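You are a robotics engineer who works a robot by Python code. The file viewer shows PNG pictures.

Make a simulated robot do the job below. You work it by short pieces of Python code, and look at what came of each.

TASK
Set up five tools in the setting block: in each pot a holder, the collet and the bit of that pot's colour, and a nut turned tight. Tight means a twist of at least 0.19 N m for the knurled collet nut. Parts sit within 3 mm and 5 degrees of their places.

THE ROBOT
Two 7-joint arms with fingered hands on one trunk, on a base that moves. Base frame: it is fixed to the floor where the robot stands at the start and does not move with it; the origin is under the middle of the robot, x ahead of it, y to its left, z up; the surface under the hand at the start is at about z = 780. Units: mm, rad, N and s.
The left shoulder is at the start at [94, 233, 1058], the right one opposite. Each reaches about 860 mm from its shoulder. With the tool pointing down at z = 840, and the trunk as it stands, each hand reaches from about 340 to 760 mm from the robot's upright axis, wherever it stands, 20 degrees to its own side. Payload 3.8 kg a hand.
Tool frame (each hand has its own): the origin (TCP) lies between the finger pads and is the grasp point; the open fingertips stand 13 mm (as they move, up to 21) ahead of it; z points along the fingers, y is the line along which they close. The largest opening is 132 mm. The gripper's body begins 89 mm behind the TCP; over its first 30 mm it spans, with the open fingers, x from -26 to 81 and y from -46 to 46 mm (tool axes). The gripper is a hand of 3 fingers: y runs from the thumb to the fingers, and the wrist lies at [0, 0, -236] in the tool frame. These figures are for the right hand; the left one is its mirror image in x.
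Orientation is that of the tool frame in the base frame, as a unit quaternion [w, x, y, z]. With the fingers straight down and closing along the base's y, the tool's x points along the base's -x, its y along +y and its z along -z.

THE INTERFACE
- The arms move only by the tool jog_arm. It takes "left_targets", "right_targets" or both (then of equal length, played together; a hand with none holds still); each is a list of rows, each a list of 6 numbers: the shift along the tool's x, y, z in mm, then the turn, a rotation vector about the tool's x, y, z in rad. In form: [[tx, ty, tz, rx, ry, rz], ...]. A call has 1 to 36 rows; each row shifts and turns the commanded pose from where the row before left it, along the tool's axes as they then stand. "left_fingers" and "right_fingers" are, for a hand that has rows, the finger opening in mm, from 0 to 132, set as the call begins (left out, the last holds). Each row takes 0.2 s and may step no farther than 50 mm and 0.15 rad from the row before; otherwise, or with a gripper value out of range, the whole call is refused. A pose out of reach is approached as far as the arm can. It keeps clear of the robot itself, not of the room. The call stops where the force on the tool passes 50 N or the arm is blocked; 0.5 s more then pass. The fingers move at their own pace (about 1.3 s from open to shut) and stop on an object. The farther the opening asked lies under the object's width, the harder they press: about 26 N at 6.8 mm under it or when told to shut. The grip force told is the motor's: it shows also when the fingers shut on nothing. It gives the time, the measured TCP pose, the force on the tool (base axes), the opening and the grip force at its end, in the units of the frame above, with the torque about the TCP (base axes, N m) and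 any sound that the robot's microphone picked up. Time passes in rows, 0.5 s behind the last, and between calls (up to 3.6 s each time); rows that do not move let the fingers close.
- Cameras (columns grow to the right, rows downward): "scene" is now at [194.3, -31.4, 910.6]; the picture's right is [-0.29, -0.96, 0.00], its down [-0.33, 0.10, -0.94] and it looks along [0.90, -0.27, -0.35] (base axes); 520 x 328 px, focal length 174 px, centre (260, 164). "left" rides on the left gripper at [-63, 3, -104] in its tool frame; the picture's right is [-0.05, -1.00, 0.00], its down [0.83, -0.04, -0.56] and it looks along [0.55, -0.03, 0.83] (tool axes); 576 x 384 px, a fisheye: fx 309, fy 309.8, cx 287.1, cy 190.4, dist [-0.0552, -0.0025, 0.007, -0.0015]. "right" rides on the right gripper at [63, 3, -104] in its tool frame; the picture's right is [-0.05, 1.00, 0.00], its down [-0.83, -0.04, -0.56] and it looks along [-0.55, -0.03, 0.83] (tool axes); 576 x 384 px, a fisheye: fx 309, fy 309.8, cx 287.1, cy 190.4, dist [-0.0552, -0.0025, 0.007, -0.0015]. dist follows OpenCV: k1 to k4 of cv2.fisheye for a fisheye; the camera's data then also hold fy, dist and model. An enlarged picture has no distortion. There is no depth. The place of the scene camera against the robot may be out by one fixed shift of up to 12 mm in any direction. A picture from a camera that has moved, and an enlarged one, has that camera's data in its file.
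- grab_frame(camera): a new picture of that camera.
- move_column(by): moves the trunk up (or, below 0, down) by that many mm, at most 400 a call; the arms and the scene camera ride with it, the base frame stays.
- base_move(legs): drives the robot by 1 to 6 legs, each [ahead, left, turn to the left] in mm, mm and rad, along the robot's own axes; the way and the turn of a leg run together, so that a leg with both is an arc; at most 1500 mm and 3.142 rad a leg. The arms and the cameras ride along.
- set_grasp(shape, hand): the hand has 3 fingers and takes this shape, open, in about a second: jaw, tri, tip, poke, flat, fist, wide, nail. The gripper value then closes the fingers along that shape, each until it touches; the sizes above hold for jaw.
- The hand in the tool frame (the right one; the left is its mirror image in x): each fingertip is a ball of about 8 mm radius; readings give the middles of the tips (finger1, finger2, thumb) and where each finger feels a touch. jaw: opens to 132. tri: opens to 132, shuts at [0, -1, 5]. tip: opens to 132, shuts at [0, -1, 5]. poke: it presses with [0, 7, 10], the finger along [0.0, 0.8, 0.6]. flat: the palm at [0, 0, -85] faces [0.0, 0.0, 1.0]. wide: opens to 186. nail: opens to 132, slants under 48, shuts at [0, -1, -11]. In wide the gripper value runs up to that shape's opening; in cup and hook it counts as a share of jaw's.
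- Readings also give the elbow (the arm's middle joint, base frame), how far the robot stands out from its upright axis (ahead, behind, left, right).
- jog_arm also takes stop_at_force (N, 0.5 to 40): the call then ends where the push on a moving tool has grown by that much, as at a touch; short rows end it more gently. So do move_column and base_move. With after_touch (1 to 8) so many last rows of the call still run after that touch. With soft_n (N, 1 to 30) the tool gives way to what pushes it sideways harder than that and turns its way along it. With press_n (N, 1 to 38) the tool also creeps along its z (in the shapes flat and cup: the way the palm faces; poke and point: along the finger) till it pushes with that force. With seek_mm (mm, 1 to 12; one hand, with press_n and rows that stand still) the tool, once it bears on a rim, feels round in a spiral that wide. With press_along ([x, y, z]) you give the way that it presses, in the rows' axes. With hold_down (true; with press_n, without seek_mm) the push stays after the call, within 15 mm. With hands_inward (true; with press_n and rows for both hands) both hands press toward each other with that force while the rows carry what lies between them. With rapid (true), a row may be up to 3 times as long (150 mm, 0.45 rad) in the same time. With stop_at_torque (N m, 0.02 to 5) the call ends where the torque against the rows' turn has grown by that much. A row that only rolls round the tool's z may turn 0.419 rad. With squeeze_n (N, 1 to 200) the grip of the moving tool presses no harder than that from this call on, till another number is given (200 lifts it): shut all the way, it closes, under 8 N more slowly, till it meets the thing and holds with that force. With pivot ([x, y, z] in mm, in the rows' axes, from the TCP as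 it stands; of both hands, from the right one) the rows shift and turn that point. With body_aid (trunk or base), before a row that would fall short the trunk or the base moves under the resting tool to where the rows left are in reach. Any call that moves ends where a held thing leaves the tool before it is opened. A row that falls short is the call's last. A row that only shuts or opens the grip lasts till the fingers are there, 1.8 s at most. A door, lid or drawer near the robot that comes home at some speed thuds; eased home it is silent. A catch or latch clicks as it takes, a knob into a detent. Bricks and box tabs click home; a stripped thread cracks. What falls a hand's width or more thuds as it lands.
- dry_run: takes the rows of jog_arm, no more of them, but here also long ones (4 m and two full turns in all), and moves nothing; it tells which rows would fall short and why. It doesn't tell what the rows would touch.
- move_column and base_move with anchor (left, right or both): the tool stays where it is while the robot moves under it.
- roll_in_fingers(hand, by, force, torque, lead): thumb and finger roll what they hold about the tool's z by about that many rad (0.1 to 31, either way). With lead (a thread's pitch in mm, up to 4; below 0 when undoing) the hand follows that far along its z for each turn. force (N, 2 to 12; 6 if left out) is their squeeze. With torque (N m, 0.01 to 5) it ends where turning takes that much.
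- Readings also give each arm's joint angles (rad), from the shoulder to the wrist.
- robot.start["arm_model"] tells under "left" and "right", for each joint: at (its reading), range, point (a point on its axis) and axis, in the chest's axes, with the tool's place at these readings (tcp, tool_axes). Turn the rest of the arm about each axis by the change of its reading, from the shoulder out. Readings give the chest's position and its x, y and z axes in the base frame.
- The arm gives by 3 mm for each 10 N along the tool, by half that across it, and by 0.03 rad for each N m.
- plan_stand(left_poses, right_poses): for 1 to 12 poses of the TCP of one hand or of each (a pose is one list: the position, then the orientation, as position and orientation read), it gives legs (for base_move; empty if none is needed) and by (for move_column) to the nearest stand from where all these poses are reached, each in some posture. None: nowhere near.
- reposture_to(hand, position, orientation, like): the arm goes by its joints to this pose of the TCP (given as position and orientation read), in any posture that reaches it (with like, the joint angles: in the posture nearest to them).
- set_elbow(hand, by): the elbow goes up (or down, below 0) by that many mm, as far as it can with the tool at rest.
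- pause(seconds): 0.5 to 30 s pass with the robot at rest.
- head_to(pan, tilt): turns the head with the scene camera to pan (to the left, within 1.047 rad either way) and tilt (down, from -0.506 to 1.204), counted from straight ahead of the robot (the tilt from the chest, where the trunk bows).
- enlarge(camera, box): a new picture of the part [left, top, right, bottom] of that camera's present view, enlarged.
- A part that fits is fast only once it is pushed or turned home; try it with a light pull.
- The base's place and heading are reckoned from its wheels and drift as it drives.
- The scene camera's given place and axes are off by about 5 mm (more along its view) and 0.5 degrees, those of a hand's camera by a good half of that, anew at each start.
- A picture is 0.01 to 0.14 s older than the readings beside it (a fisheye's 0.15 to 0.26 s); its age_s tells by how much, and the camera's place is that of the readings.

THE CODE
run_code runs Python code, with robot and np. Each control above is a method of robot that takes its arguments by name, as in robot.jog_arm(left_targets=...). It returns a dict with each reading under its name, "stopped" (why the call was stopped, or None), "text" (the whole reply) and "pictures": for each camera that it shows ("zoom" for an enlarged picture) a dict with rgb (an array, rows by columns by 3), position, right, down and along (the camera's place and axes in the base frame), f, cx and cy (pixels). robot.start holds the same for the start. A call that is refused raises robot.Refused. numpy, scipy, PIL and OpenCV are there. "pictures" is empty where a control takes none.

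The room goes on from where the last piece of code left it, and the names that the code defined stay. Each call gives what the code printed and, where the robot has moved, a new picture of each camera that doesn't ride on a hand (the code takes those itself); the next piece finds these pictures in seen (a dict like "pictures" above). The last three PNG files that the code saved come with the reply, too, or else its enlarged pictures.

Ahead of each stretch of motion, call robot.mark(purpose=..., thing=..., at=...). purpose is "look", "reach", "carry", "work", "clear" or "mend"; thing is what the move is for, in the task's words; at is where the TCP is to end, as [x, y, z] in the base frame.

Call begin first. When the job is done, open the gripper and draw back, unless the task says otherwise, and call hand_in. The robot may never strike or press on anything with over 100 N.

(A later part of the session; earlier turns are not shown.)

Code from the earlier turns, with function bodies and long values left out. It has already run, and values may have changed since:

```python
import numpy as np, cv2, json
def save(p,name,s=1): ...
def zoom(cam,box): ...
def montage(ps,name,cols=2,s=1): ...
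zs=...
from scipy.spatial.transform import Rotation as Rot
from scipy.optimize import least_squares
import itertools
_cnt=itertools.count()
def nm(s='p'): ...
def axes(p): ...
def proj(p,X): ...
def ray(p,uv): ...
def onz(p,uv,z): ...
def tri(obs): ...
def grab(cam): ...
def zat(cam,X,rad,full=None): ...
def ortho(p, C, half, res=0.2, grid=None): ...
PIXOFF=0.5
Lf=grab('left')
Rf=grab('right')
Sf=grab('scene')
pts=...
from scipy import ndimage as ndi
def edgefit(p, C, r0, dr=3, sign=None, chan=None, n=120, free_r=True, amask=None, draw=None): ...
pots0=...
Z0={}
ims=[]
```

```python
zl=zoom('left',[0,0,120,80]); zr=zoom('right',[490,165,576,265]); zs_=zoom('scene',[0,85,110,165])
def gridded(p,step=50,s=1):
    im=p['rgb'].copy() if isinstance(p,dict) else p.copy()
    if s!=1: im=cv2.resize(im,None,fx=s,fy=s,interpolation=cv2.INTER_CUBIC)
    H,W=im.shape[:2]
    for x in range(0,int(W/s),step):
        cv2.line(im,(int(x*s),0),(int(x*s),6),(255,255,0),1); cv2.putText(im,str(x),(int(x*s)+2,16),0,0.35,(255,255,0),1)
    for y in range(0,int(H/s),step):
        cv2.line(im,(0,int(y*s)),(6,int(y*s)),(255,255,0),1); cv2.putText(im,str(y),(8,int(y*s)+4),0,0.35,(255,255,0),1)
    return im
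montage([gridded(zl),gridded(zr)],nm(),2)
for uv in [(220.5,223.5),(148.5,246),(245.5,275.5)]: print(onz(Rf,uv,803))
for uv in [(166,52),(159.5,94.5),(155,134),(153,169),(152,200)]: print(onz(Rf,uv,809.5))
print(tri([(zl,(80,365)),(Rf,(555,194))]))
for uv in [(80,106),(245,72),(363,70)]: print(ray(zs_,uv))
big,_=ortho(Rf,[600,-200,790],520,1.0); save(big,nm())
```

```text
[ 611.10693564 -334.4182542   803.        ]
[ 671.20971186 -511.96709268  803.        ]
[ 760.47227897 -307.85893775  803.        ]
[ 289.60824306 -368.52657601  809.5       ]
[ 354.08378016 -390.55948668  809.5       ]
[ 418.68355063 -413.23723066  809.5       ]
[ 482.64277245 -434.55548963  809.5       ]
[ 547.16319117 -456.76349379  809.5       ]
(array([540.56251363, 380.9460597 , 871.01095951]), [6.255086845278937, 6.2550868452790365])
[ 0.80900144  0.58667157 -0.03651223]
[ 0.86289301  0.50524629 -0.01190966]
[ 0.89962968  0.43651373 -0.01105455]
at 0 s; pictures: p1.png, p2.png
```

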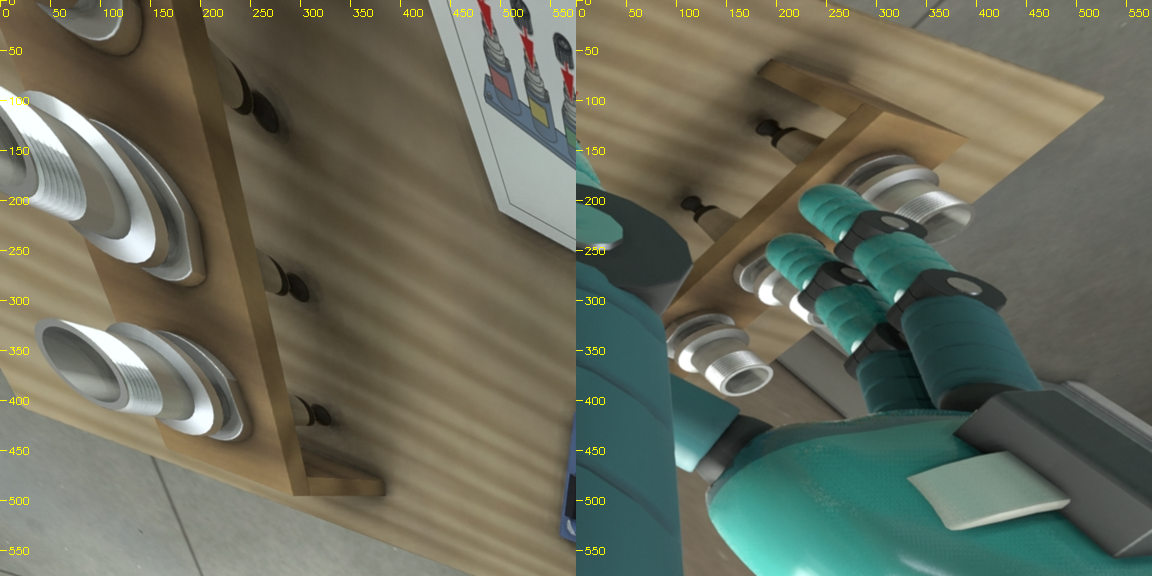

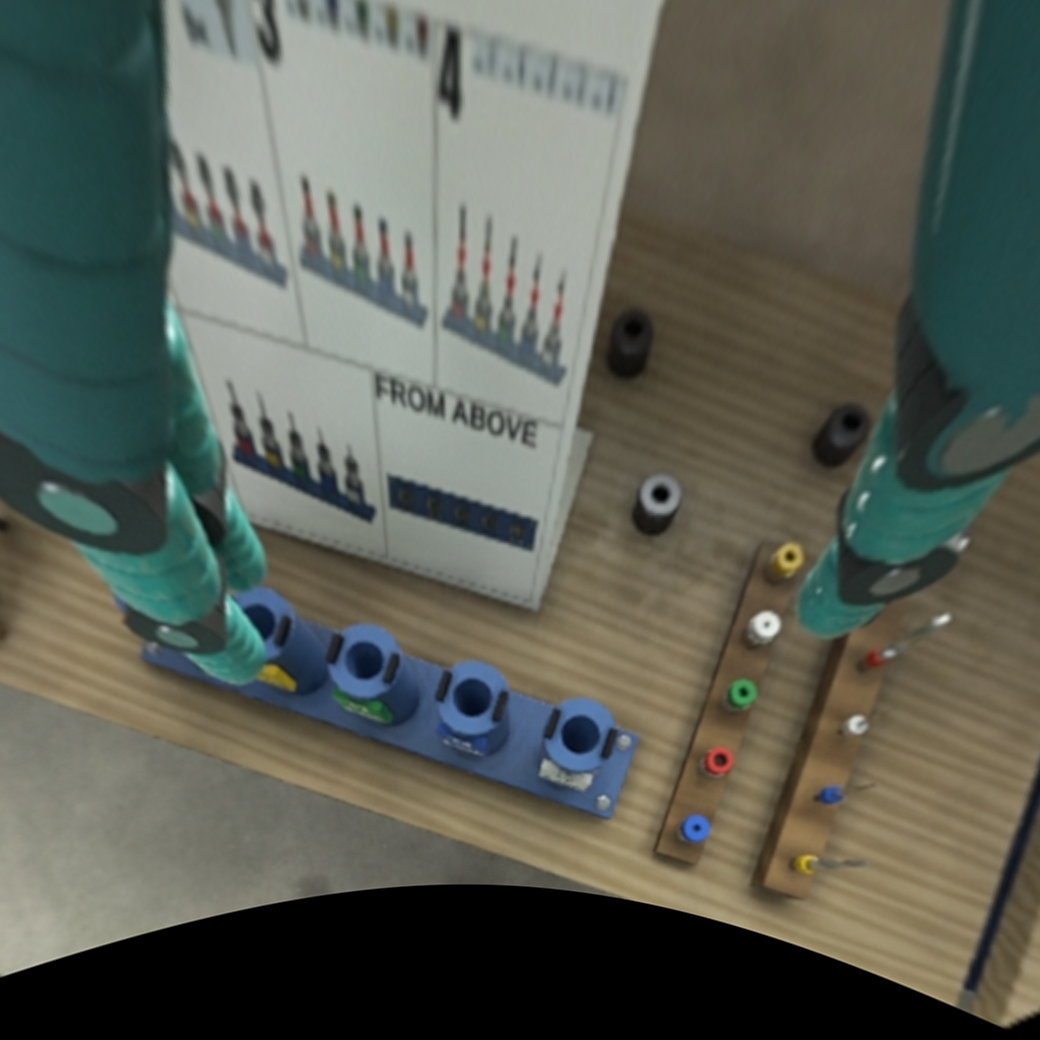

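```python
H1,e=tri([(zl,(80,366)),(zr,(366,221))]); print(H1,e)
H3,e=tri([(zr,(170,379)),(zs_,(80,75))]); print(H3,e)
for uv in [(80,75),(245,73),(363,71)]:
    d=ray(zs_,uv); 
    # on the line through H1 along the block's forward direction
    U=np.array([np.cos(-0.333),np.sin(-0.333)])
    t=np.linalg.solve(np.c_[d[:2],-U],H1[:2]-Sf['position'][:2]); print(t,Sf['position']+t[0]*d)
def qdown(yaw):  # fingers down, yaw about base z from the start orientation
    q=(Rot.from_rotvec([0,0,yaw])*Rot.from_quat([0,1,0,0])).as_quat(); return [q[3],q[0],q[1],q[2]]
def P(x,y,z,yaw=0): return [x,y,z]+qdown(yaw)
print(robot.plan_stand(left_poses=[P(800,225,890,-0.33),P(530,320,890,-0.33),P(362,-250,1000,-0.33),P(486,113,890,-0.33)]))
print(robot.plan_stand(right_poses=[P(760,-308,795,-0.33),P(671,-512,795,-0.33),P(362,-250,1000,-0.33),P(486,113,890,-0.33)]))
print(robot.plan_stand(right_poses=[P(289,-368,805,-0.33),P(547,-457,805,-0.33),P(256,-466,830,-0.33),P(515,-555,830,-0.33),P(362,-250,1000,-0.33),P(486,113,890,-0.33)]))
```

```text
[536.26783269 354.58391562 895.44879376] [2.405480380108695, 2.405480380108652]
[657.45716978 297.79912988 902.52112616] [1.6195263614036755, 1.6195263614037867]
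[584.47643436 141.28291428] [669.78950553 308.40139998 903.02101404]
[627.30799509 210.83545606] [735.5212451  285.66608648 902.60116512]
[674.29199692 279.95010444] [800.83914654 263.07391143 902.53301083]
{'stopped': None, 'text': 'legs: [[225.0, 0.0, 0.0]]\nby: 100.0', 'legs': [[225.0, 0.0, 0.0]], 'by': 100.0, 'pictures': {}}
{'stopped': None, 'text': 'legs: [[75.0, -75.0, 0.0], [0.0, 0.0, 0.524]]\nby: -100.0', 'legs': [[75.0, -75.0, 0.0], [0.0, 0.0, 0.524]], 'by': -100.0, 'pictures': {}}
{'stopped': None, 'text': 'legs: [[75.0, 0.0, 0.0]]\nby: 100.0', 'legs': [[75.0, 0.0, 0.0]], 'by': 100.0, 'pictures': {}}
at 0 s; pictures: scene
```

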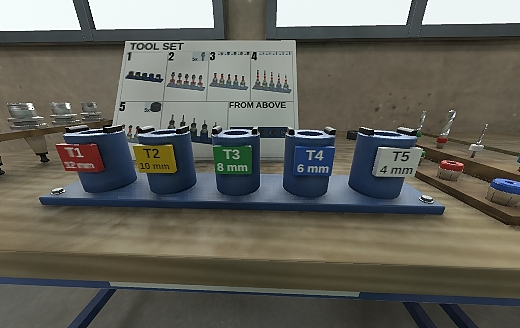

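```python
AM=robot.start['arm_model']
def fk_chest(hand,q,pts=False):
    m=AM[hand]; Rm=np.eye(3); t=np.zeros(3); PP=[]
    for i in range(7):
        a=np.array(m['axis'][i]); a=a/np.linalg.norm(a); p=np.array(m['point'][i])
        PP.append(Rm@p+t)
        Ri=Rot.from_rotvec(a*(q[i]-m['at'][i])).as_matrix()
        t=Rm@(p-Ri@p)+t; Rm=Rm@Ri
    pos=Rm@np.array(m['tcp'])+t; Rt=Rm@np.array(m['tool_axes']).T
    return (pos,Rt,PP) if pts else (pos,Rt)
ST=dict(robot.start)
def chest(st=None):
    st=st or ST; return np.array(st['chest position']),np.array(st['chest axes']).T
def fk(hand,q,ch=None):
    c,A=ch or chest(); p,R_=fk_chest(hand,q); return c+A@p,A@R_
def Rq(q): return Rot.from_quat([q[1],q[2],q[3],q[0]]).as_matrix()
def Rdown(yaw): return Rq(qdown(yaw))
for h in('left','right'):
    print(fk(h,ST[h+'_joint angles']),ST[h+'_position'])
    print(np.round(fk_chest(h,AM[h]['at'],True)[2]))
def ik(hand,pos,R_,q0,ch=None,w0=0.02):
    rg=np.array(AM[hand]['range']); q0=np.clip(np.array(q0,float),rg[:,0]+0.031,rg[:,1]-0.031)
    def f(q):
        p,Rt=fk(hand,q,ch); return np.r_[(p-pos),300*Rot.from_matrix(Rt@R_.T).as_rotvec(),w0*(q-q0)]
    s=least_squares(f,q0,bounds=(rg[:,0]+0.03,rg[:,1]-0.03),max_nfev=60)
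    return s.x,float(np.linalg.norm(s.fun[:6]))
np.set_printoptions(precision=2,suppress=True,linewidth=170)
for pos in [(530,347,890),(596,324,890),(661,301,890),(727,278,890),(792,256,890),(661,301,990),(486,113,990),(424,-68,990),(362,-250,990),(362,-250,890)]:
    print(pos,*ik('left',np.array(pos,float),Rdown(-0.33),ST['left_joint angles']))
for pos in [(289,-368,805),(547,-457,805),(256,-466,840),(515,-555,840),(611,-334,795),(671,-512,795),(760,-308,795),(486,113,1000),(424,-68,1000),(362,-250,1000),(362,-250,900)]:
    print(pos,*ik('right',np.array(pos,float),Rdown(-0.33),ST['right_joint angles']),'|',*ik('right',np.array(pos,float),Rdown(-0.33+np.pi),[2.18,0.8,0.91,1.74,1.27,1.98,0.03]))
```

```text
(array([ 439.11068042,   38.85269116, 1024.54274063]), array([[-1.00001326e+00,  7.33104861e-04,  5.03694235e-04],
       [ 7.17497744e-04,  9.99999673e-01, -4.81894855e-04],
       [-5.04079908e-04, -4.07749690e-04, -1.00001341e+00]])) [437.1, 37.6, 1024.3]
[[ 20. 174.   0.]
 [ 37. 233.  31.]
 [106. 263.  91.]
 [267. 307. 246.]
 [272. 224. 301.]
 [239.  39. 375.]
 [266.  39. 327.]]
(array([ 317.75905264, -195.37659605, 1136.40758355]), array([[-1.00002232e+00, -1.11857277e-03,  9.89514690e-04],
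       [-1.09375492e-03,  9.99998497e-01, -1.32694526e-03],
       [-9.88043672e-04, -1.34338667e-03, -1.00002205e+00]])) [317.2, -195.3, 1136.6]
[[  20. -174.    0.]
 [  31. -242.    3.]
 [  -2. -298.   75.]
 [ -64. -410.  263.]
 [ -23. -349.  330.]
 [  78. -195.  414.]
 [ 105. -195.  366.]]
(530, 347, 890) [ 1.71  1.48 -0.97  1.69 -1.46  1.7  -1.26] 4.010636708077618e-05
(596, 324, 890) [ 1.83  1.26 -1.05  1.39 -1.53  1.73 -1.34] 6.797923964161269e-05
(661, 301, 890) [ 1.93  1.02 -1.07  0.98 -1.64  1.76 -1.5 ] 0.00013175418322570938
(727, 278, 890) [ 2.11  0.62 -1.15  0.19 -1.73  1.67 -1.87] 11.369245685071945
(792, 256, 890) [ 2.11  0.58 -1.07  0.19 -1.82  1.57 -1.84] 61.237606086493116
(661, 301, 990) [ 2.11  0.96 -1.    0.79 -1.71  1.95 -1.59] 0.000381596518286421
(486, 113, 990) [ 2.04  0.97 -0.89  1.75 -1.37  1.98 -0.6 ] 1.2267216688506069e-06
(424, -68, 990) [ 2.32  0.57 -1.14  1.59 -1.28  1.78 -0.3 ] 0.00021792156003139787
(362, -250, 990) [ 2.53 -0.   -1.16  0.98 -1.32  1.76 -0.32] 0.00026238735230137177
(362, -250, 890) [ 2.53  0.02 -1.52  1.13 -1.13  1.42 -0.31] 0.00043822027003671875
(289, -368, 805) [ 0.49  2.54 -0.54  2.48 -1.13  0.58  2.44] 7.250599965543625 | [2.76 0.42 2.41 2.48 1.52 0.74 2.97] 22.306170182522628
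(547, -457, 805) [-0.64  2.45  0.59  1.26 -0.82  1.07  1.95] 4.719955373597477e-05 | [2.64 0.54 2.54 1.99 1.7  0.65 2.97] 125.66061028252031
(256, -466, 840) [-0.3   1.21  1.05  2.33 -1.55  1.88  2.31] 5.050381468627491e-06 | [1.83 0.27 1.6  2.39 1.58 1.92 2.79] 1.7078662293191814e-05
(515, -555, 840) [ 1.16  1.57 -0.52  1.28 -1.58  1.66  1.93] 0.00013539872594804095 | [2.51 0.59 2.24 1.87 1.57 0.95 2.97] 125.461110033455
(611, -334, 795) [-1.12  2.54  1.48  1.23 -1.31  1.28  2.33] 22.127598939529985 | [2.57 0.23 2.54 2.03 1.94 0.86 2.97] 169.41409109483348
(671, -512, 795) [-1.12  2.54  1.25  0.75 -1.07  1.22  1.79] 61.35996055424041 | [2.47 0.56 2.54 1.68 1.8  0.68 2.97] 184.53197297597364
(760, -308, 795) [-1.12  2.54  1.49  1.18 -1.33  1.09  2.29] 140.54182665069408 | [2.44 0.16 2.54 1.73 2.14 0.78 2.97] 243.67828427833672
(486, 113, 1000) [-0.51  2.54  1.46  1.91 -0.95  1.11  2.97] 213.92606779586606 | [ 2.38  0.39 -1.19  1.16 -1.34  1.81  0.11] 0.00012272356690251867
(424, -68, 1000) [-0.36  2.54  1.33  1.89 -0.9   1.39  2.97] 65.68407830737674 | [ 2.55 -0.37  1.47  2.48  1.09  1.98  2.97] 246.19127113171746
(362, -250, 1000) [ 0.53  2.49  0.3   2.14 -0.68  1.31  2.64] 0.00030605581847871835 | [ 2.34 -0.2   1.2   2.48  0.98  1.98  2.97] 99.42237021804799
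(362, -250, 900) [ 0.29  2.48  0.29  2.3  -0.89  1.01  2.76] 0.00031521110274892897 | [ 2.19 -0.19  1.42  2.48  1.25  1.98  2.97] 102.99462068563001
at 0 s; pictures: none, as the robot has not moved
```

```python
TH=np.arctan2(-364.62,-126.15)+np.pi/2; print(TH,np.degrees(TH))
Uv=np.array([np.cos(TH),np.sin(TH),0]); Vv=np.array([-np.sin(TH),np.cos(TH),0])
def uv_(X): X=np.asarray(X); return np.array([X@Uv,X@Vv,X[2]])
def xy_(u,v,z): return u*Uv+v*Vv+np.array([0,0,z])
X,e=tri([(Sf,(296,40.5)),(Rf,(252.5,352))]); print('top right',uv_(X),e); TR=X
X,e=tri([(Lf,(488,40)),(Rf,(280,170))]); print('bottom right',uv_(X),e)
print('top left',uv_(onz(Sf,(125,41),TR[2])))
print('bottom left',uv_(onz(zl,(499,211),782)))
print('table edge',uv_(onz(Lf,(200,108),780)),uv_(onz(Lf,(350,168),780)),'corner',uv_(onz(zr,(527,98),780)))
print('wheels',onz(Lf,(256,150),80),onz(Lf,(330,155),80),onz(Lf,(265,131),50))
print('rack',uv_(onz(zl,(297,495),862)),uv_(onz(zl,(383,490),780)))
for c in [(424.7,-68,0),(530,347,0),(792,256,0),(289,-368,0),(547,-457,0),(256,-466,0),(611,-334,0),(671,-512,0),(760,-308,0)]: print(uv_(c))
print('frame',[uv_(onz(Sf,p,z)) for p in [(420,305),(100,303),(480,298)] for z in (700,)])
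def rel(u,v,z,su,sv,sh=0,yaw=0):
    d=Rot.from_rotvec([0,0,-sh]).apply([u-su,v-sv,0]); return P(d[0]+2.4,d[1]-0.5,z,yaw-sh)
for su,sv in [(40,130),(60,100),(60,130),(40,100),(80,100)]:
    Lp=[rel(u,v,z,su,sv) for u,v in [(388,501),(665,501),(424,267),(424,75),(424,-118)] for z in (890,985)]
    Rp=[rel(u,v,z,su,sv,0,np.pi) for u,v,z in [(392,-254,805),(665,-254,805),(665,-254,900),(394,-358,830),(668,-358,830),(668,-358,950),(424,267,910),(424,267,1010),(424,75,1010),(424,-118,910),(424,-118,1010)]]
    print(su,sv,robot.plan_stand(left_poses=Lp)['text'].replace('\n',' '),'|',robot.plan_stand(right_poses=Rp)['text'].replace('\n',' '))
```

```text
-0.33308604151638654 -19.08442439360827
top right [ 700.94  -34.19 1045.07] [1.1112366774768816, 1.1112366774769087]
bottom right [557.11 -36.08 781.78] [0.46104599247076233, 0.46104599247081274]
top left [ 690.71  386.08 1045.07]
bottom left [542.35 385.05 782.  ]
table edge [313.99 259.19 780.  ] [306.6   52.91 780.  ] corner [309.91 713.33 780.  ]
wheels [-21.85 134.    80.  ] [ -27.75 -149.02   80.  ] [ 45.13 103.05  50.  ]
rack [353.84 462.37 862.  ] [353.65 472.85 780.  ]
[423.59  74.6    0.  ]
[387.41 501.22   0.  ]
[664.77 500.88   0.  ]
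[ 393.44 -253.28    0.  ]
[ 666.36 -253.03    0.  ]
[ 394.29 -356.69    0.  ]
[ 686.62 -115.87    0.  ]
[ 801.52 -264.47    0.  ]
[818.93 -42.58   0.  ]
frame [array([ 324.84, -136.  ,  700.  ]), array([313.79, 214.78, 700.  ]), array([ 334.73, -209.61,  700.  ])]
40 130 legs: [[75.0, 0.0, 0.0], [0.0, 0.0, -0.262]] by: 100.0 | legs: [[75.0, 0.0, 0.0]] by: 0.0
60 100 legs: [[0.0, 0.0, -0.262]] by: 0.0 | legs: [[75.0, 75.0, 0.0]] by: 0.0
60 130 legs: [[0.0, 0.0, -0.262]] by: 0.0 | legs: [[75.0, 0.0, 0.0]] by: 0.0
40 100 legs: [[0.0, 0.0, -0.262]] by: 0.0 | legs: [[0.0, -75.0, 0.0], [0.0, 0.0, 0.524]] by: 100.0
80 100 legs: [[0.0, 0.0, -0.262]] by: 0.0 | legs: [[75.0, 0.0, 0.0]] by: 100.0
at 0 s; pictures: scene
```

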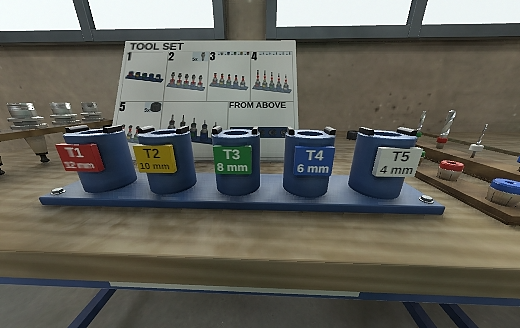

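```python
def okp(hand,pose):
    r=robot.plan_stand(**{hand+'_poses':[pose]}); return (r.get('legs')==[] and not r.get('by'))
import time
t=time.time()
for su,sv,sh in [(60,130,0),(60,100,-0.15),(90,110,0)]:
    print(su,sv,sh)
    print(' L',[(u,v,z) for u,v in [(388,501),(665,501),(424,267),(424,171),(424,75),(424,-21),(424,-118)] for z in (890,985) if not okp('left',rel(u,v,z,su,sv,sh))])
    print(' R',[(u,v,z) for u,v,z in [(392,-254,805),(665,-254,805),(665,-254,900),(394,-358,830),(668,-358,830),(668,-358,900),(424,267,910),(424,267,1010),(424,171,1010),(424,75,1010),(424,-21,1010),(424,-118,910),(424,-118,1010)] if not okp('right',rel(u,v,z,su,sv,sh,np.pi))])
print(time.time()-t)
```

```text
60 130 0
 L [(665, 501, 890), (665, 501, 985), (424, -21, 890), (424, -21, 985), (424, -118, 890), (424, -118, 985)]
 R [(665, -254, 805), (665, -254, 900), (668, -358, 830), (668, -358, 900), (424, 267, 1010), (424, 171, 1010)]
60 100 -0.15
 L [(665, 501, 890), (665, 501, 985), (424, -118, 985)]
 R [(665, -254, 805), (665, -254, 900), (668, -358, 830), (668, -358, 900), (424, 267, 910), (424, 267, 1010), (424, 75, 1010)]
90 110 0
 L [(665, 501, 890), (665, 501, 985), (424, -21, 890), (424, -21, 985), (424, -118, 890), (424, -118, 985)]
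 R [(665, -254, 805), (665, -254, 900), (668, -358, 830), (668, -358, 900), (424, 267, 1010)]
27.551571369171143
at 0 s; pictures: scene
```

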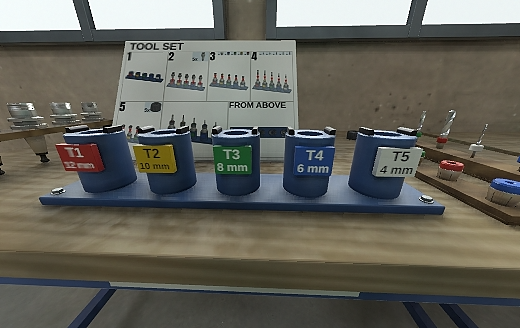

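```python
def relrow(p0,R0,p1,R1):
    return list(map(float,np.r_[R0.T@(np.asarray(p1,float)-p0),Rot.from_matrix(R0.T@R1).as_rotvec()]))
def dry(hand,poses):
    p0=np.array(ST[hand+'_position']); R0=Rq(ST[hand+'_orientation']); rows=[]
    for p in poses:
        p1=np.array(p[:3],float); R1=Rq(p[3:]); rows.append(relrow(p0,R0,p1,R1)); p0,R0=p1,R1
    return robot.dry_run(**{hand+'_targets':rows})
for pose in [rel(665,501,985,90,110),rel(665,501,890,90,110),rel(424,-21,985,90,110),rel(424,-118,985,90,110),P(661,301,985,-0.33),P(362,-250,985,-0.33),P(727,278,985,-0.33)]:
    print(np.round(pose[:3]),dry('left',[pose])['text'],'||',robot.plan_stand(left_poses=[pose])['text'].replace('\n',' '))
```

```text
[577. 390. 985.] every row is in reach
left fingertips at the last pose, as now bent (base frame): [[590.0, 466.0, 980.0], [566.0, 466.0, 980.0], [578.0, 317.0, 981.0]] || legs: [[75.0, 0.0, 0.0]] by: 0.0
[577. 390. 890.] every row is in reach
left fingertips at the last pose, as now bent (base frame): [[590.0, 466.0, 885.0], [566.0, 466.0, 885.0], [578.0, 317.0, 886.0]] || legs: [[75.0, 0.0, 0.0]] by: 0.0
[ 336. -132.  985.] left hand would fall short: row 1 (row 1: the arm would meet the other arm; short by 43.0 mm and 0.0 rad; the last pose is in reach with the trunk moved by 100.0 mm; with body_aid the robot looks for a place from which the rows are in reach)
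left fingertips at the last pose, as now bent (base frame): [[349.0, -56.0, 980.0], [325.0, -56.0, 980.0], [337.0, -205.0, 982.0]] || legs: [] by: 100.0
[ 336. -228.  985.] left hand would fall short: row 1 (row 1: the arm would meet the other arm; short by 108.0 mm and 0.0 rad; the last pose is in reach with the trunk moved by 50.0 mm; with body_aid the robot looks for a place from which the rows are in reach)
left fingertips at the last pose, as now bent (base frame): [[349.0, -153.0, 981.0], [325.0, -153.0, 981.0], [337.0, -302.0, 982.0]] || legs: [[0.0, 0.0, -0.262]] by: 0.0
[661 301 985] every row is in reach
left fingertips at the last pose, as now bent (base frame): [[697.0, 368.0, 980.0], [674.0, 376.0, 980.0], [637.0, 231.0, 981.0]] || legs: [[150.0, 0.0, 0.0]] by: 0.0
[ 362 -250  985] left hand would fall short: row 1 (row 1: the arm would meet the other arm; short by 73.0 mm and 0.07 rad; the last pose is in reach with the trunk moved by 50.0 mm; with body_aid the robot looks for a place from which the rows are in reach)
left fingertips at the last pose, as now bent (base frame): [[398.0, -183.0, 981.0], [375.0, -175.0, 981.0], [338.0, -320.0, 982.0]] || legs: [[0.0, -150.0, 0.0]] by: 0.0
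[727 278 985] left hand would fall short: row 1 (row 1: the arm is stretched; short by 45.0 mm and 0.035 rad; no clear posture reaches the last pose from here; it does with the base 100.0 mm ahead and 0.0 to the left; it does with the tool turned by [0.227, -0.471, 0.0] rad about the base axes; with body_aid the robot looks for a place from which the rows are in reach)
left fingertips at the last pose, as now bent (base frame): [[763.0, 345.0, 980.0], [740.0, 353.0, 980.0], [703.0, 208.0, 981.0]] || legs: [[225.0, 0.0, 0.0]] by: 0.0
at 0 s; pictures: scene
```

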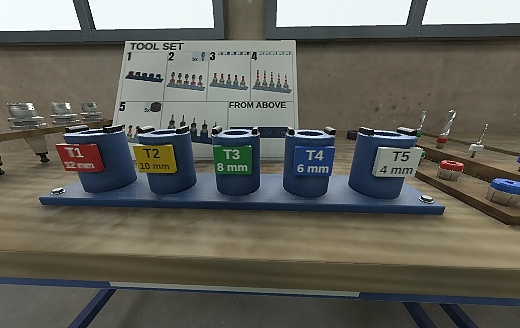

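```python
import pickle,copy
LOG=[]
def upd(r,show=True):
    global ST
    ST={**ST,**{k:v for k,v in r.items() if k not in('pictures',)}}
    LOG.append({k:v for k,v in r.items() if k!='pictures'})
    return r
def strip(p): return {k:v for k,v in p.items() if k!='rgb'}
OBS=[]   # (group, cam, picture data, feature, uv, radius, z used)
def addobs(group,cam,p,name,C,r=None):
    OBS.append(dict(g=group,cam=cam,p=strip(p),name=name,uv=proj(p,C),r=r,C=np.array(C)))
for (cam,i),z in Z0.items():
    if cam=='right' and i<2: continue
    C,r,e=edgefit(z,pots0[i],16,3,sign=1); addobs(0,cam,z,f'pot{i}',C,r)
ims=[]
for i,C in enumerate(pots0):
    z=zat('scene',C,36,Sf); Z0['scene',i]=z; ims.append(ortho(z,C,42,0.3)[0])
montage(ims,nm(),5)
su,sv=55,105
d=xy_(su,sv,0)-np.array([2.4,-0.5,0]); v=Rot.from_rotvec([0,0,-TH/2]).apply(d)/np.sinc(TH/2/np.pi); print(v)
tgt=xy_(su+435,sv+38,1024)
robot.mark(purpose='reach',thing='holders',at=list(map(float,tgt)))
r=upd(robot.base_move(legs=[[float(v[0]),float(v[1]),float(TH)]])); print(r['text'])
r=upd(robot.head_to(pan=-0.08,tilt=0.15)); 
Lf=grab('left'); Rf=grab('right'); Sf=grab('scene')
save(Lf,nm(),1.5); save(Rf,nm(),1.5)
print(strip(Lf),strip(Rf),strip(Sf))
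```

```text
[69.52 94.96  0.  ]
time_s: 1.9
left_position: [510.6, -17.7, 1025.0]
left_orientation: [0.0, 0.164, 0.987, 0.0]
left_contact_force: [-0.1, -0.3, 0.9]
left_moment: [0.02, 0.02, -0.03]
left_grip_width: 132.0
left_finger_force: 0.0
left_shape: jaw
left_fingertips: [[-12.6, 74.1, 5.4], [12.0, 74.7, 5.6], [0.2, -74.7, 3.9]]
left_joint angles: [2.182, 0.798, -0.911, 1.745, -1.274, 1.983, -0.037]
left_elbow: [560.2, 248.4, 1134.7]
right_position: [319.9, -201.0, 1137.4]
right_orientation: [0.0, 0.164, 0.987, 0.0]
right_contact_force: [0.4, 0.2, -0.1]
right_moment: [-0.01, -0.01, 0.0]
right_grip_width: 131.7
right_finger_force: 0.1
right_shape: jaw
right_fingertips: [[12.9, 74.2, 4.5], [-11.5, 73.6, 4.8], [-0.1, -75.9, 4.3]]
right_joint angles: [0.553, 2.56, 0.665, 1.868, -0.463, 1.695, 2.44]
right_elbow: [62.9, -340.3, 1312.9]
trunk travel left (down, up): [-350.0, 132.0]
robot x, y, heading: [86.1, 85.6, -0.332]
stands out: [525.0, 280.0, 374.0, 487.0]
chest position: [127.8, 70.3, 1048.8]
chest axes: [[0.8274, -0.2814, -0.4861], [0.3218, 0.9468, -0.0003], [0.4603, -0.1562, 0.8739]]
head pan, tilt: [-0.297, 0.356]
{'position': array([ 570.8,  -35.8, 1129. ]), 'right': array([-0.27, -0.96, -0.  ]), 'down': array([-0.8 ,  0.23,  0.56]), 'along': array([-0.53,  0.15, -0.83]), 'f': 309.0, 'cx': 287.1, 'cy': 190.4, 'fy': 309.8, 'dist': array([-0.06, -0.  ,  0.01, -0.  ]), 'model': 'fisheye', 'age_s': 0.211} {'position': array([ 260.6, -178.2, 1241.1]), 'right': array([0.37, 0.93, 0.  ]), 'down': array([ 0.77, -0.31,  0.55]), 'along': array([ 0.52, -0.2 , -0.83]), 'f': 309.0, 'cx': 287.1, 'cy': 190.4, 'fy': 309.8, 'dist': array([-0.06, -0.  ,  0.01, -0.  ]), 'model': 'fisheye', 'age_s': 0.209} {'position': array([269.6,  12.8, 932.9]), 'right': array([-0.4 , -0.92,  0.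  ]), 'down': array([-0.14,  0.06, -0.99]), 'along': array([ 0.91, -0.39, -0.15]), 'f': 174.3, 'cx': 260.0, 'cy': 164.0, 'age_s': 0.023}
at 3 s; pictures: scene, p3.png, p4.png, p5.png
```

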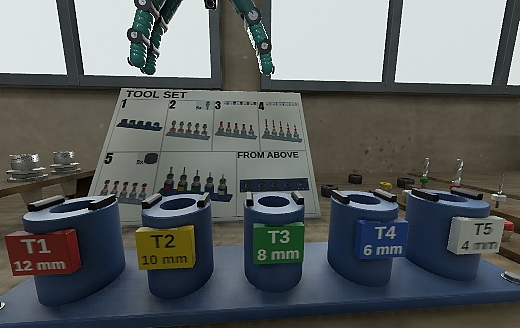

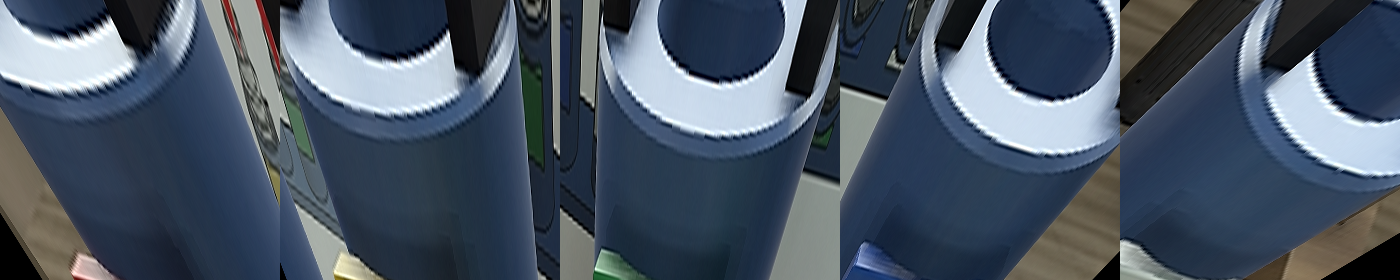

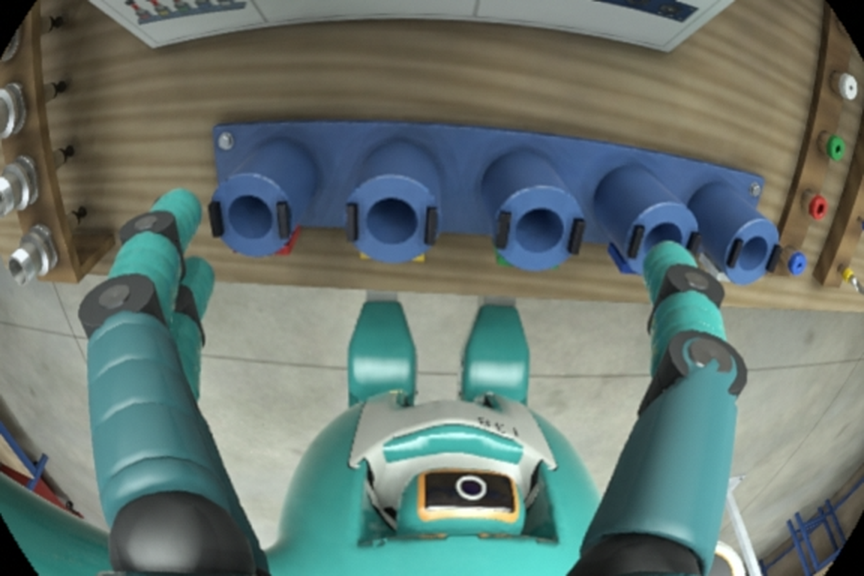

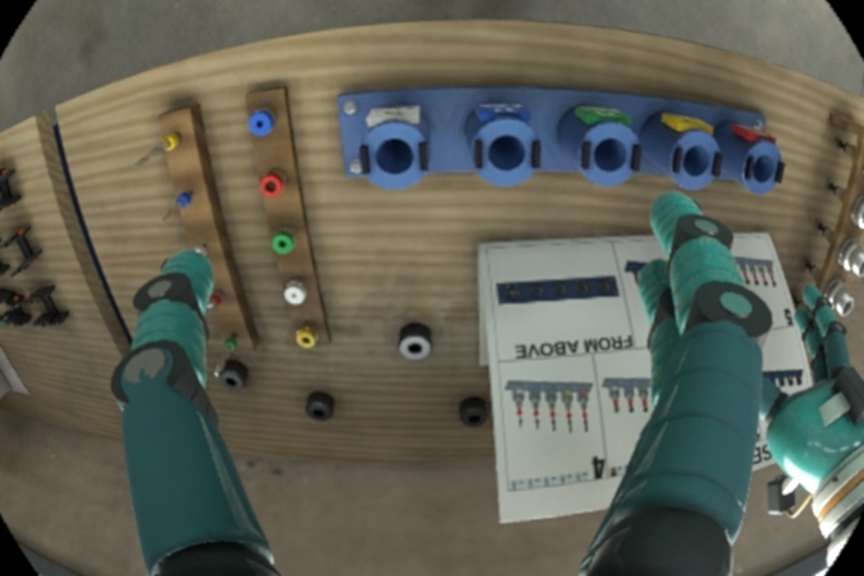

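```python
np.set_printoptions(precision=3,suppress=True,linewidth=170)
def meas_pots(group,cam,full,idx,guess,zt=862):
    ims=[]
    for i in idx:
        C=np.array([guess[i][0],guess[i][1],zt]); z=zat(cam,C,36,full)
        C1,r,e=edgefit(z,C,16.5,6,sign=1); C1,r,e=edgefit(z,C1,16.5,1.5,sign=1)
        print(cam,i,C1,round(r,3),round(e,3))
        if e<0.15 and abs(r-16.5)<1.5: addobs(group,cam,z,f'pot{i}',C1,r)
        ims.append(ortho(z,C1,36,0.3)[0])
    return ims
ims=meas_pots(1,'left',Lf,[0,1,2,3,4],pots0)+meas_pots(1,'right',Rf,range(5),pots0)
ims+=meas_pots(1,'scene',Sf,range(5),pots0,869)
montage(ims,nm(),5)
montage([zoom('scene',[310,150,410,210]),zoom('scene',[390,140,520,222])],nm(),2,1.3)
```

```text
left 0 [485.153 115.188 862.   ] 16.719 0.022
left 1 [453.109  23.582 862.   ] 16.692 0.021
left 2 [421.145 -67.835 862.   ] 16.659 0.021
left 3 [ 389.23  -159.071  862.   ] 16.618 0.028
left 4 [ 357.48 -249.98  862.  ] 16.585 0.042
right 0 [488.938 112.3   862.   ] 16.523 0.083
right 1 [457.019  21.426 862.   ] 16.496 0.044
right 2 [425.345 -69.316 862.   ] 16.519 0.039
right 3 [ 393.547 -160.226  862.   ] 16.534 0.025
right 4 [ 361.73  -251.181  862.   ] 16.546 0.024
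scene 0 [482.668 110.017 869.   ] 15.995 0.335
scene 1 [451.027  21.036 869.   ] 16.096 0.109
scene 2 [419.393 -67.47  869.   ] 16.043 0.1
scene 3 [ 387.704 -155.829  869.   ] 15.951 0.164
scene 4 [ 355.837 -244.351  869.   ] 15.473 0.318
at 3 s; pictures: p6.png, p7.png
```

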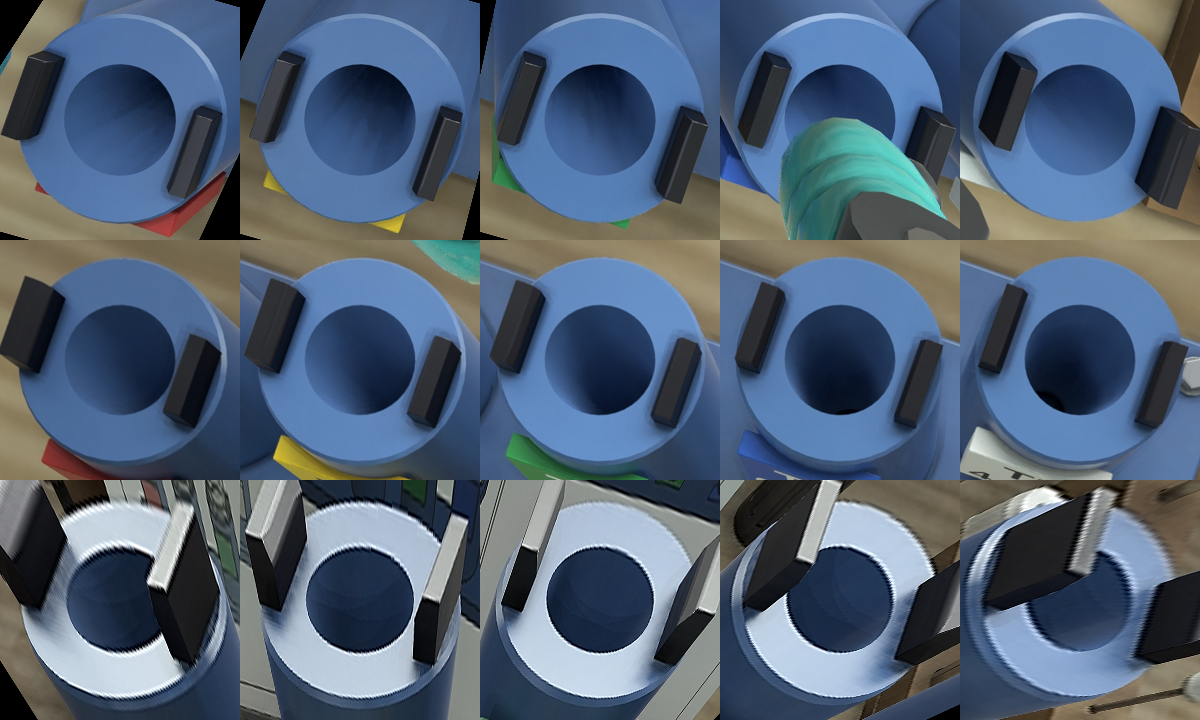

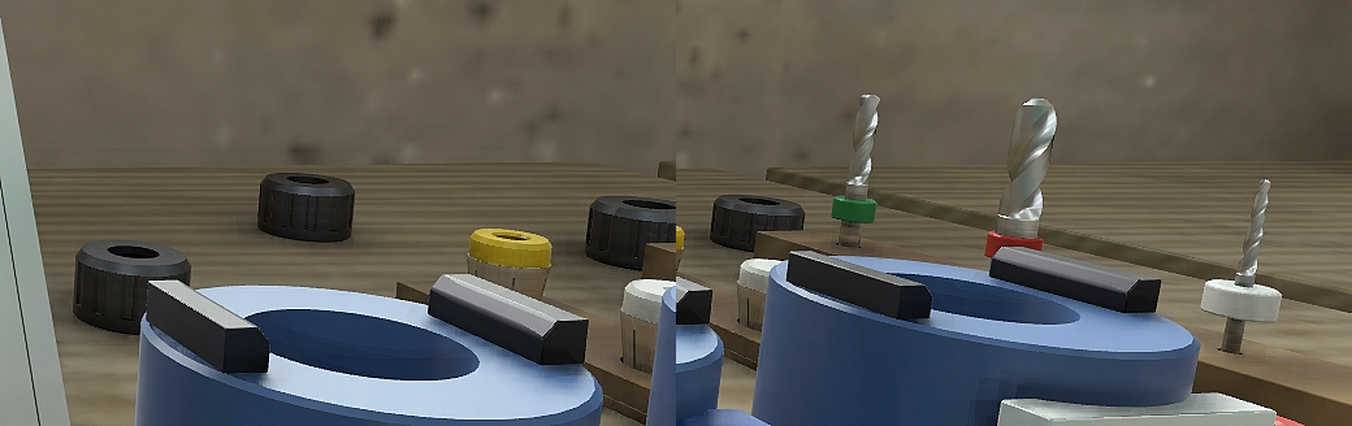

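```python
CAL={'left':np.zeros(6),'right':np.zeros(6),'scene':np.zeros(9)}
HEAD={0:-0.001,1:-0.332}; GROUP=1
def corr(p,cam,cal=None,g=None):
    c=(cal or CAL)[cam]; A=axes(p); q=dict(p)
    A2=Rot.from_rotvec(c[3:6]).as_matrix().T@A
    pos=np.asarray(p['position'])+c[:3]@A
    if cam=='scene': pos=pos+Rot.from_rotvec([0,0,HEAD[GROUP if g is None else g]]).apply(c[6:9])
    q['position']=pos; q['right'],q['down'],q['along']=A2; q['raw']=strip(p); return q
def potpos(B,i): return np.array([B[0]+(i-2)*B[4]*np.sin(B[2]),B[1]-(i-2)*B[4]*np.cos(B[2]),B[3]])
def bundle(verbose=True):
    global CAL,BLK,FEAT,RPOT
    groups=sorted({o['g'] for o in OBS}); feats=sorted({(o['g'],o['name']) for o in OBS if not o['name'].startswith('pot')})
    pk=lambda o:(o['cam'],)+tuple(np.round(o['p']['position'],1))
    poses=sorted({pk(o) for o in OBS}); pi={k:i for i,k in enumerate(poses)}
    f0=[np.mean([o['C'] for o in OBS if (o['g'],o['name'])==k],0) for k in feats]; fi={k:i for i,k in enumerate(feats)}
    x0=np.r_[CAL['left'],CAL['right'],CAL['scene'],862,96.3,16.5,np.tile([424,-68,TH],len(groups)),np.ravel(f0),np.zeros(6*len(poses))]
    ng=24+3*len(groups); nf=ng+3*len(feats)
    pri=np.r_[[2.,2,2,.004,.004,.004]*2,3,3,5,.007,.007,.007,6,6,6]
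    def f(x):
        cal={'left':x[:6],'right':x[6:12],'scene':x[12:21]}; res=[x[:21]/pri,[(x[21]-862)/5]]
        N=x[nf:].reshape(-1,6); res.append((N/np.array([.25,.25,.25,.0005,.0005,.0005])).ravel())
        for o in OBS:
            c=dict(cal); cc=cal[o['cam']].copy(); cc[:6]+=N[pi[pk(o)]]; c[o['cam']]=cc
            p=corr(o['p'],o['cam'],c,o['g'])
            if o['name'].startswith('pot'):
                j=24+3*groups.index(o['g']); X=potpos(np.r_[x[j:j+3],x[21],x[22]],int(o['name'][3]))
            else: j=ng+3*fi[o['g'],o['name']]; X=x[j:j+3]
            dist=(X-p['position'])@p['along']
            e=(proj(p,X)-o['uv'])/p['f']*dist*dist/np.linalg.norm(X-p['position'])
            res.append(e/(0.15 if o['cam']=='scene' else 0.08))
        return np.concatenate(res)
    s=least_squares(f,x0,x_scale='jac',loss='soft_l1',f_scale=2,max_nfev=15); x=s.x
    CAL={'left':x[:6],'right':x[6:12],'scene':x[12:21]}
    BLK={g:np.r_[x[24+3*i:27+3*i],x[21],x[22]] for i,g in enumerate(groups)}
    FEAT={k:x[ng+3*i:ng+3*i+3] for k,i in fi.items()}
    if verbose:
        J=s.jac; sd=np.sqrt(np.diag(np.linalg.pinv(J.T@J)))
        for k,(a,b) in {'left':(0,6),'right':(6,12),'scene':(12,21)}.items(): print(k,x[a:a+3],x[a+3:a+6]*1000,x[a+6:b],'sd',sd[a:a+3],sd[a+3:a+6]*1000)
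        print(BLK); rr=s.fun[22+6*len(poses):]; print('rms',np.sqrt(np.mean(rr**2)),'max',np.abs(rr).max(),'pose noise',np.abs(x[nf:].reshape(-1,6)[:,:3]).max())
    return s
s=bundle()
def G(cam): return corr(grab(cam),cam)
def Zat(cam,X,rad,full=None): return corr(zat(cam,X,rad,full or G(cam)),cam)
HOLD=[xy_(387.4+69.3*i,501,902) for i in range(5)]
zs=[Zat('left',h-[0,0,25],45) for h in HOLD[:3]]+[Zat('scene',h-[0,0,25],45) for h in HOLD[3:]]
montage(zs,nm(),3,0.85)
```

```text
left [-0.132 -1.03   0.174] [1.252 0.701 0.099] [] sd [1.637 1.741 1.505] [2.818 1.714 2.327]
right [-0.04  -0.994 -0.703] [ 1.907 -0.064  0.405] [] sd [1.683 1.617 1.703] [3.417 1.809 2.327]
scene [-0.576  1.345  0.359] [-1.165 -1.808 -1.81 ] [-0.147  0.598 -3.677] sd [2.728 2.842 3.936] [6.923 6.808 2.821]
{0: array([424.117, -67.873,  -0.333, 862.143,  96.181]), 1: array([423.692, -68.137,  -0.337, 862.143,  96.181])}
rms 0.7386803519242311 max 1.9620936616253348 pose noise 0.970476615035329
at 3 s; pictures: p8.png
```

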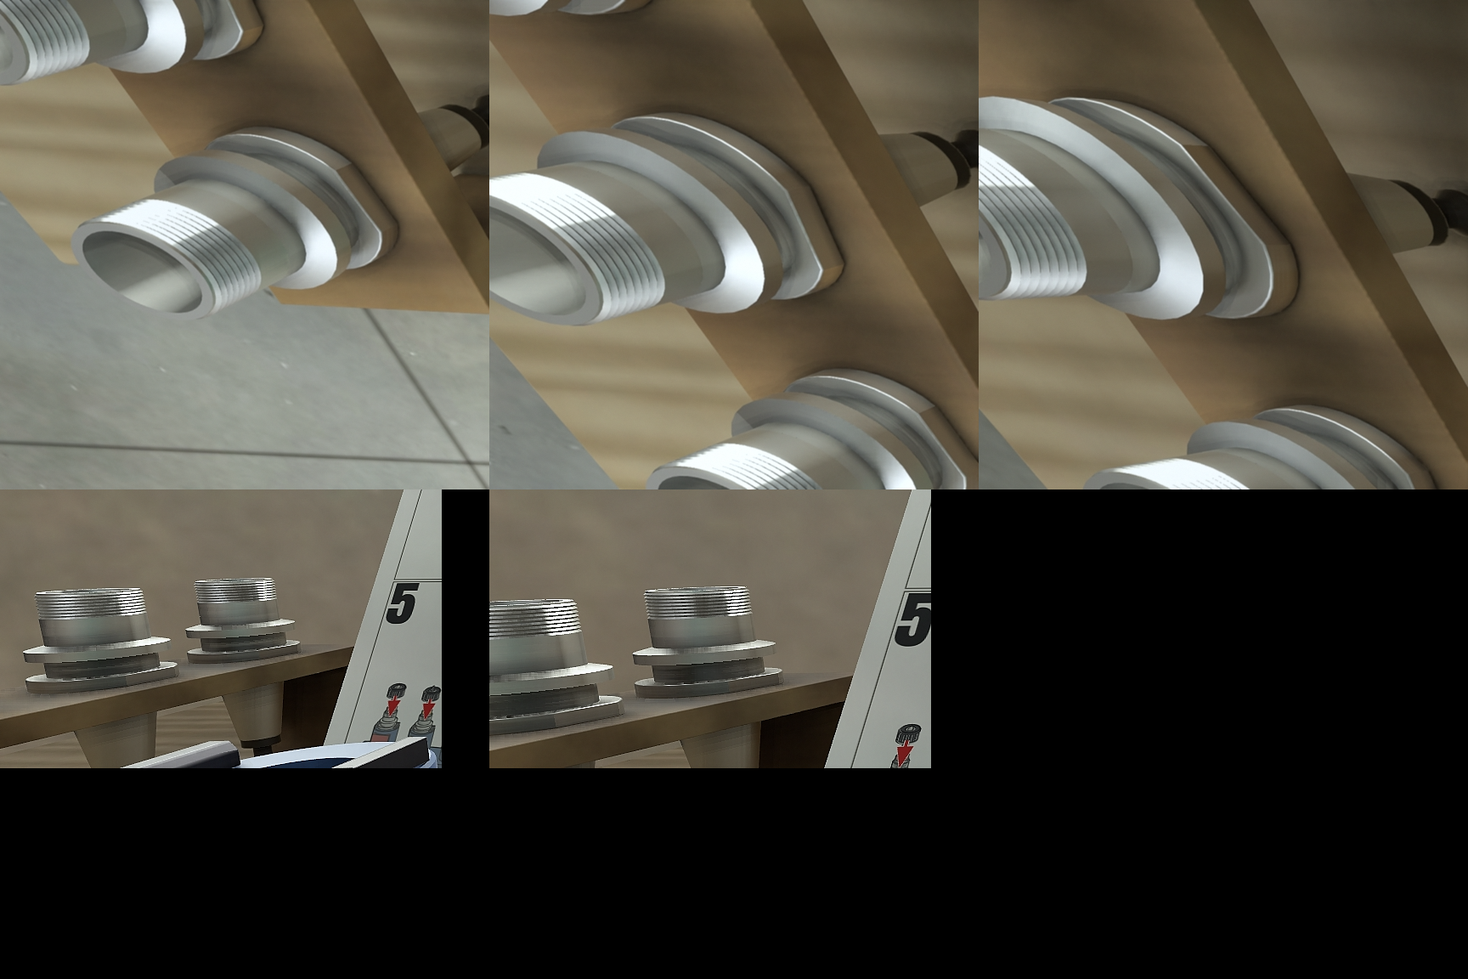

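```python
def orthoT(p,C,half,res=0.2,th=None):
    # top view in bench axes: up=+u, left=+v
    th=TH if th is None else th
    U=np.array([np.cos(th),np.sin(th),0]); V=np.array([-np.sin(th),np.cos(th),0])
    n=int(round(2*half/res)); a=(np.arange(n)-(n-1)/2)*res
    X=np.asarray(C,float)-a[:,None,None]*U-a[None,:,None]*V
    uv=(proj(p,X)-PIXOFF).astype(np.float32)
    return cv2.remap(p['rgb'],uv[...,0],uv[...,1],cv2.INTER_CUBIC)
def side(p,C,half,res=0.2,hz=None):
    # view rectified onto the vertical plane through C facing the camera; returns image and its right vector
    C=np.asarray(C,float); d=C-p['position']; d[2]=0; d/=np.linalg.norm(d); rt=np.array([d[1],-d[0],0])
    hz=hz or half
    n=int(round(2*half/res)); a=(np.arange(n)-(n-1)/2)*res; m=int(round(2*hz/res)); b=(np.arange(m)-(m-1)/2)*res
    X=C+a[None,:,None]*rt-b[:,None,None]*np.array([0,0,1.])
    uv=(proj(p,X)-PIXOFF).astype(np.float32)
    return cv2.remap(p['rgb'],uv[...,0],uv[...,1],cv2.INTER_CUBIC),rt
def ticks(im,res,step=5,z0=None):
    im=im.copy(); H,W=im.shape[:2]
    for k in range(-40,41):
        x=int(round((W-1)/2+k*step/res)); y=int(round((H-1)/2+k*step/res)); L=10 if k%2==0 else 5
        if 0<=x<W:
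            cv2.line(im,(x,0),(x,L),(255,255,0),1); cv2.line(im,(x,H-L),(x,H),(255,255,0),1)
            if k%2==0: cv2.putText(im,str(k*step),(x-8,22),0,0.35,(255,255,0),1)
        if 0<=y<H:
            cv2.line(im,(0,y),(L,y),(255,255,0),1); cv2.line(im,(W-L,y),(W,y),(255,255,0),1)
            if k%2==0: cv2.putText(im,str(int(round((z0 or 0)-k*step))),(12,y+4),0,0.35,(255,255,0),1)
    cv2.drawMarker(im,(W//2,H//2),(255,0,255),cv2.MARKER_CROSS,8,1)
    return im
ims=[ticks(orthoT(zs[i],HOLD[i]*[1,1,0]+[0,0,866],36,0.16),0.16) for i in range(3)]
ims+=[ticks(orthoT(zs[0],HOLD[0],36,0.16),0.16)]
ims+=[ticks(side(zs[i],HOLD[i]*[1,1,0]+[0,0,880],36,0.16)[0],0.16,z0=880) for i in (3,4)]
montage(ims,nm(),3)
```

```text
at 3 s; pictures: p9.png
```

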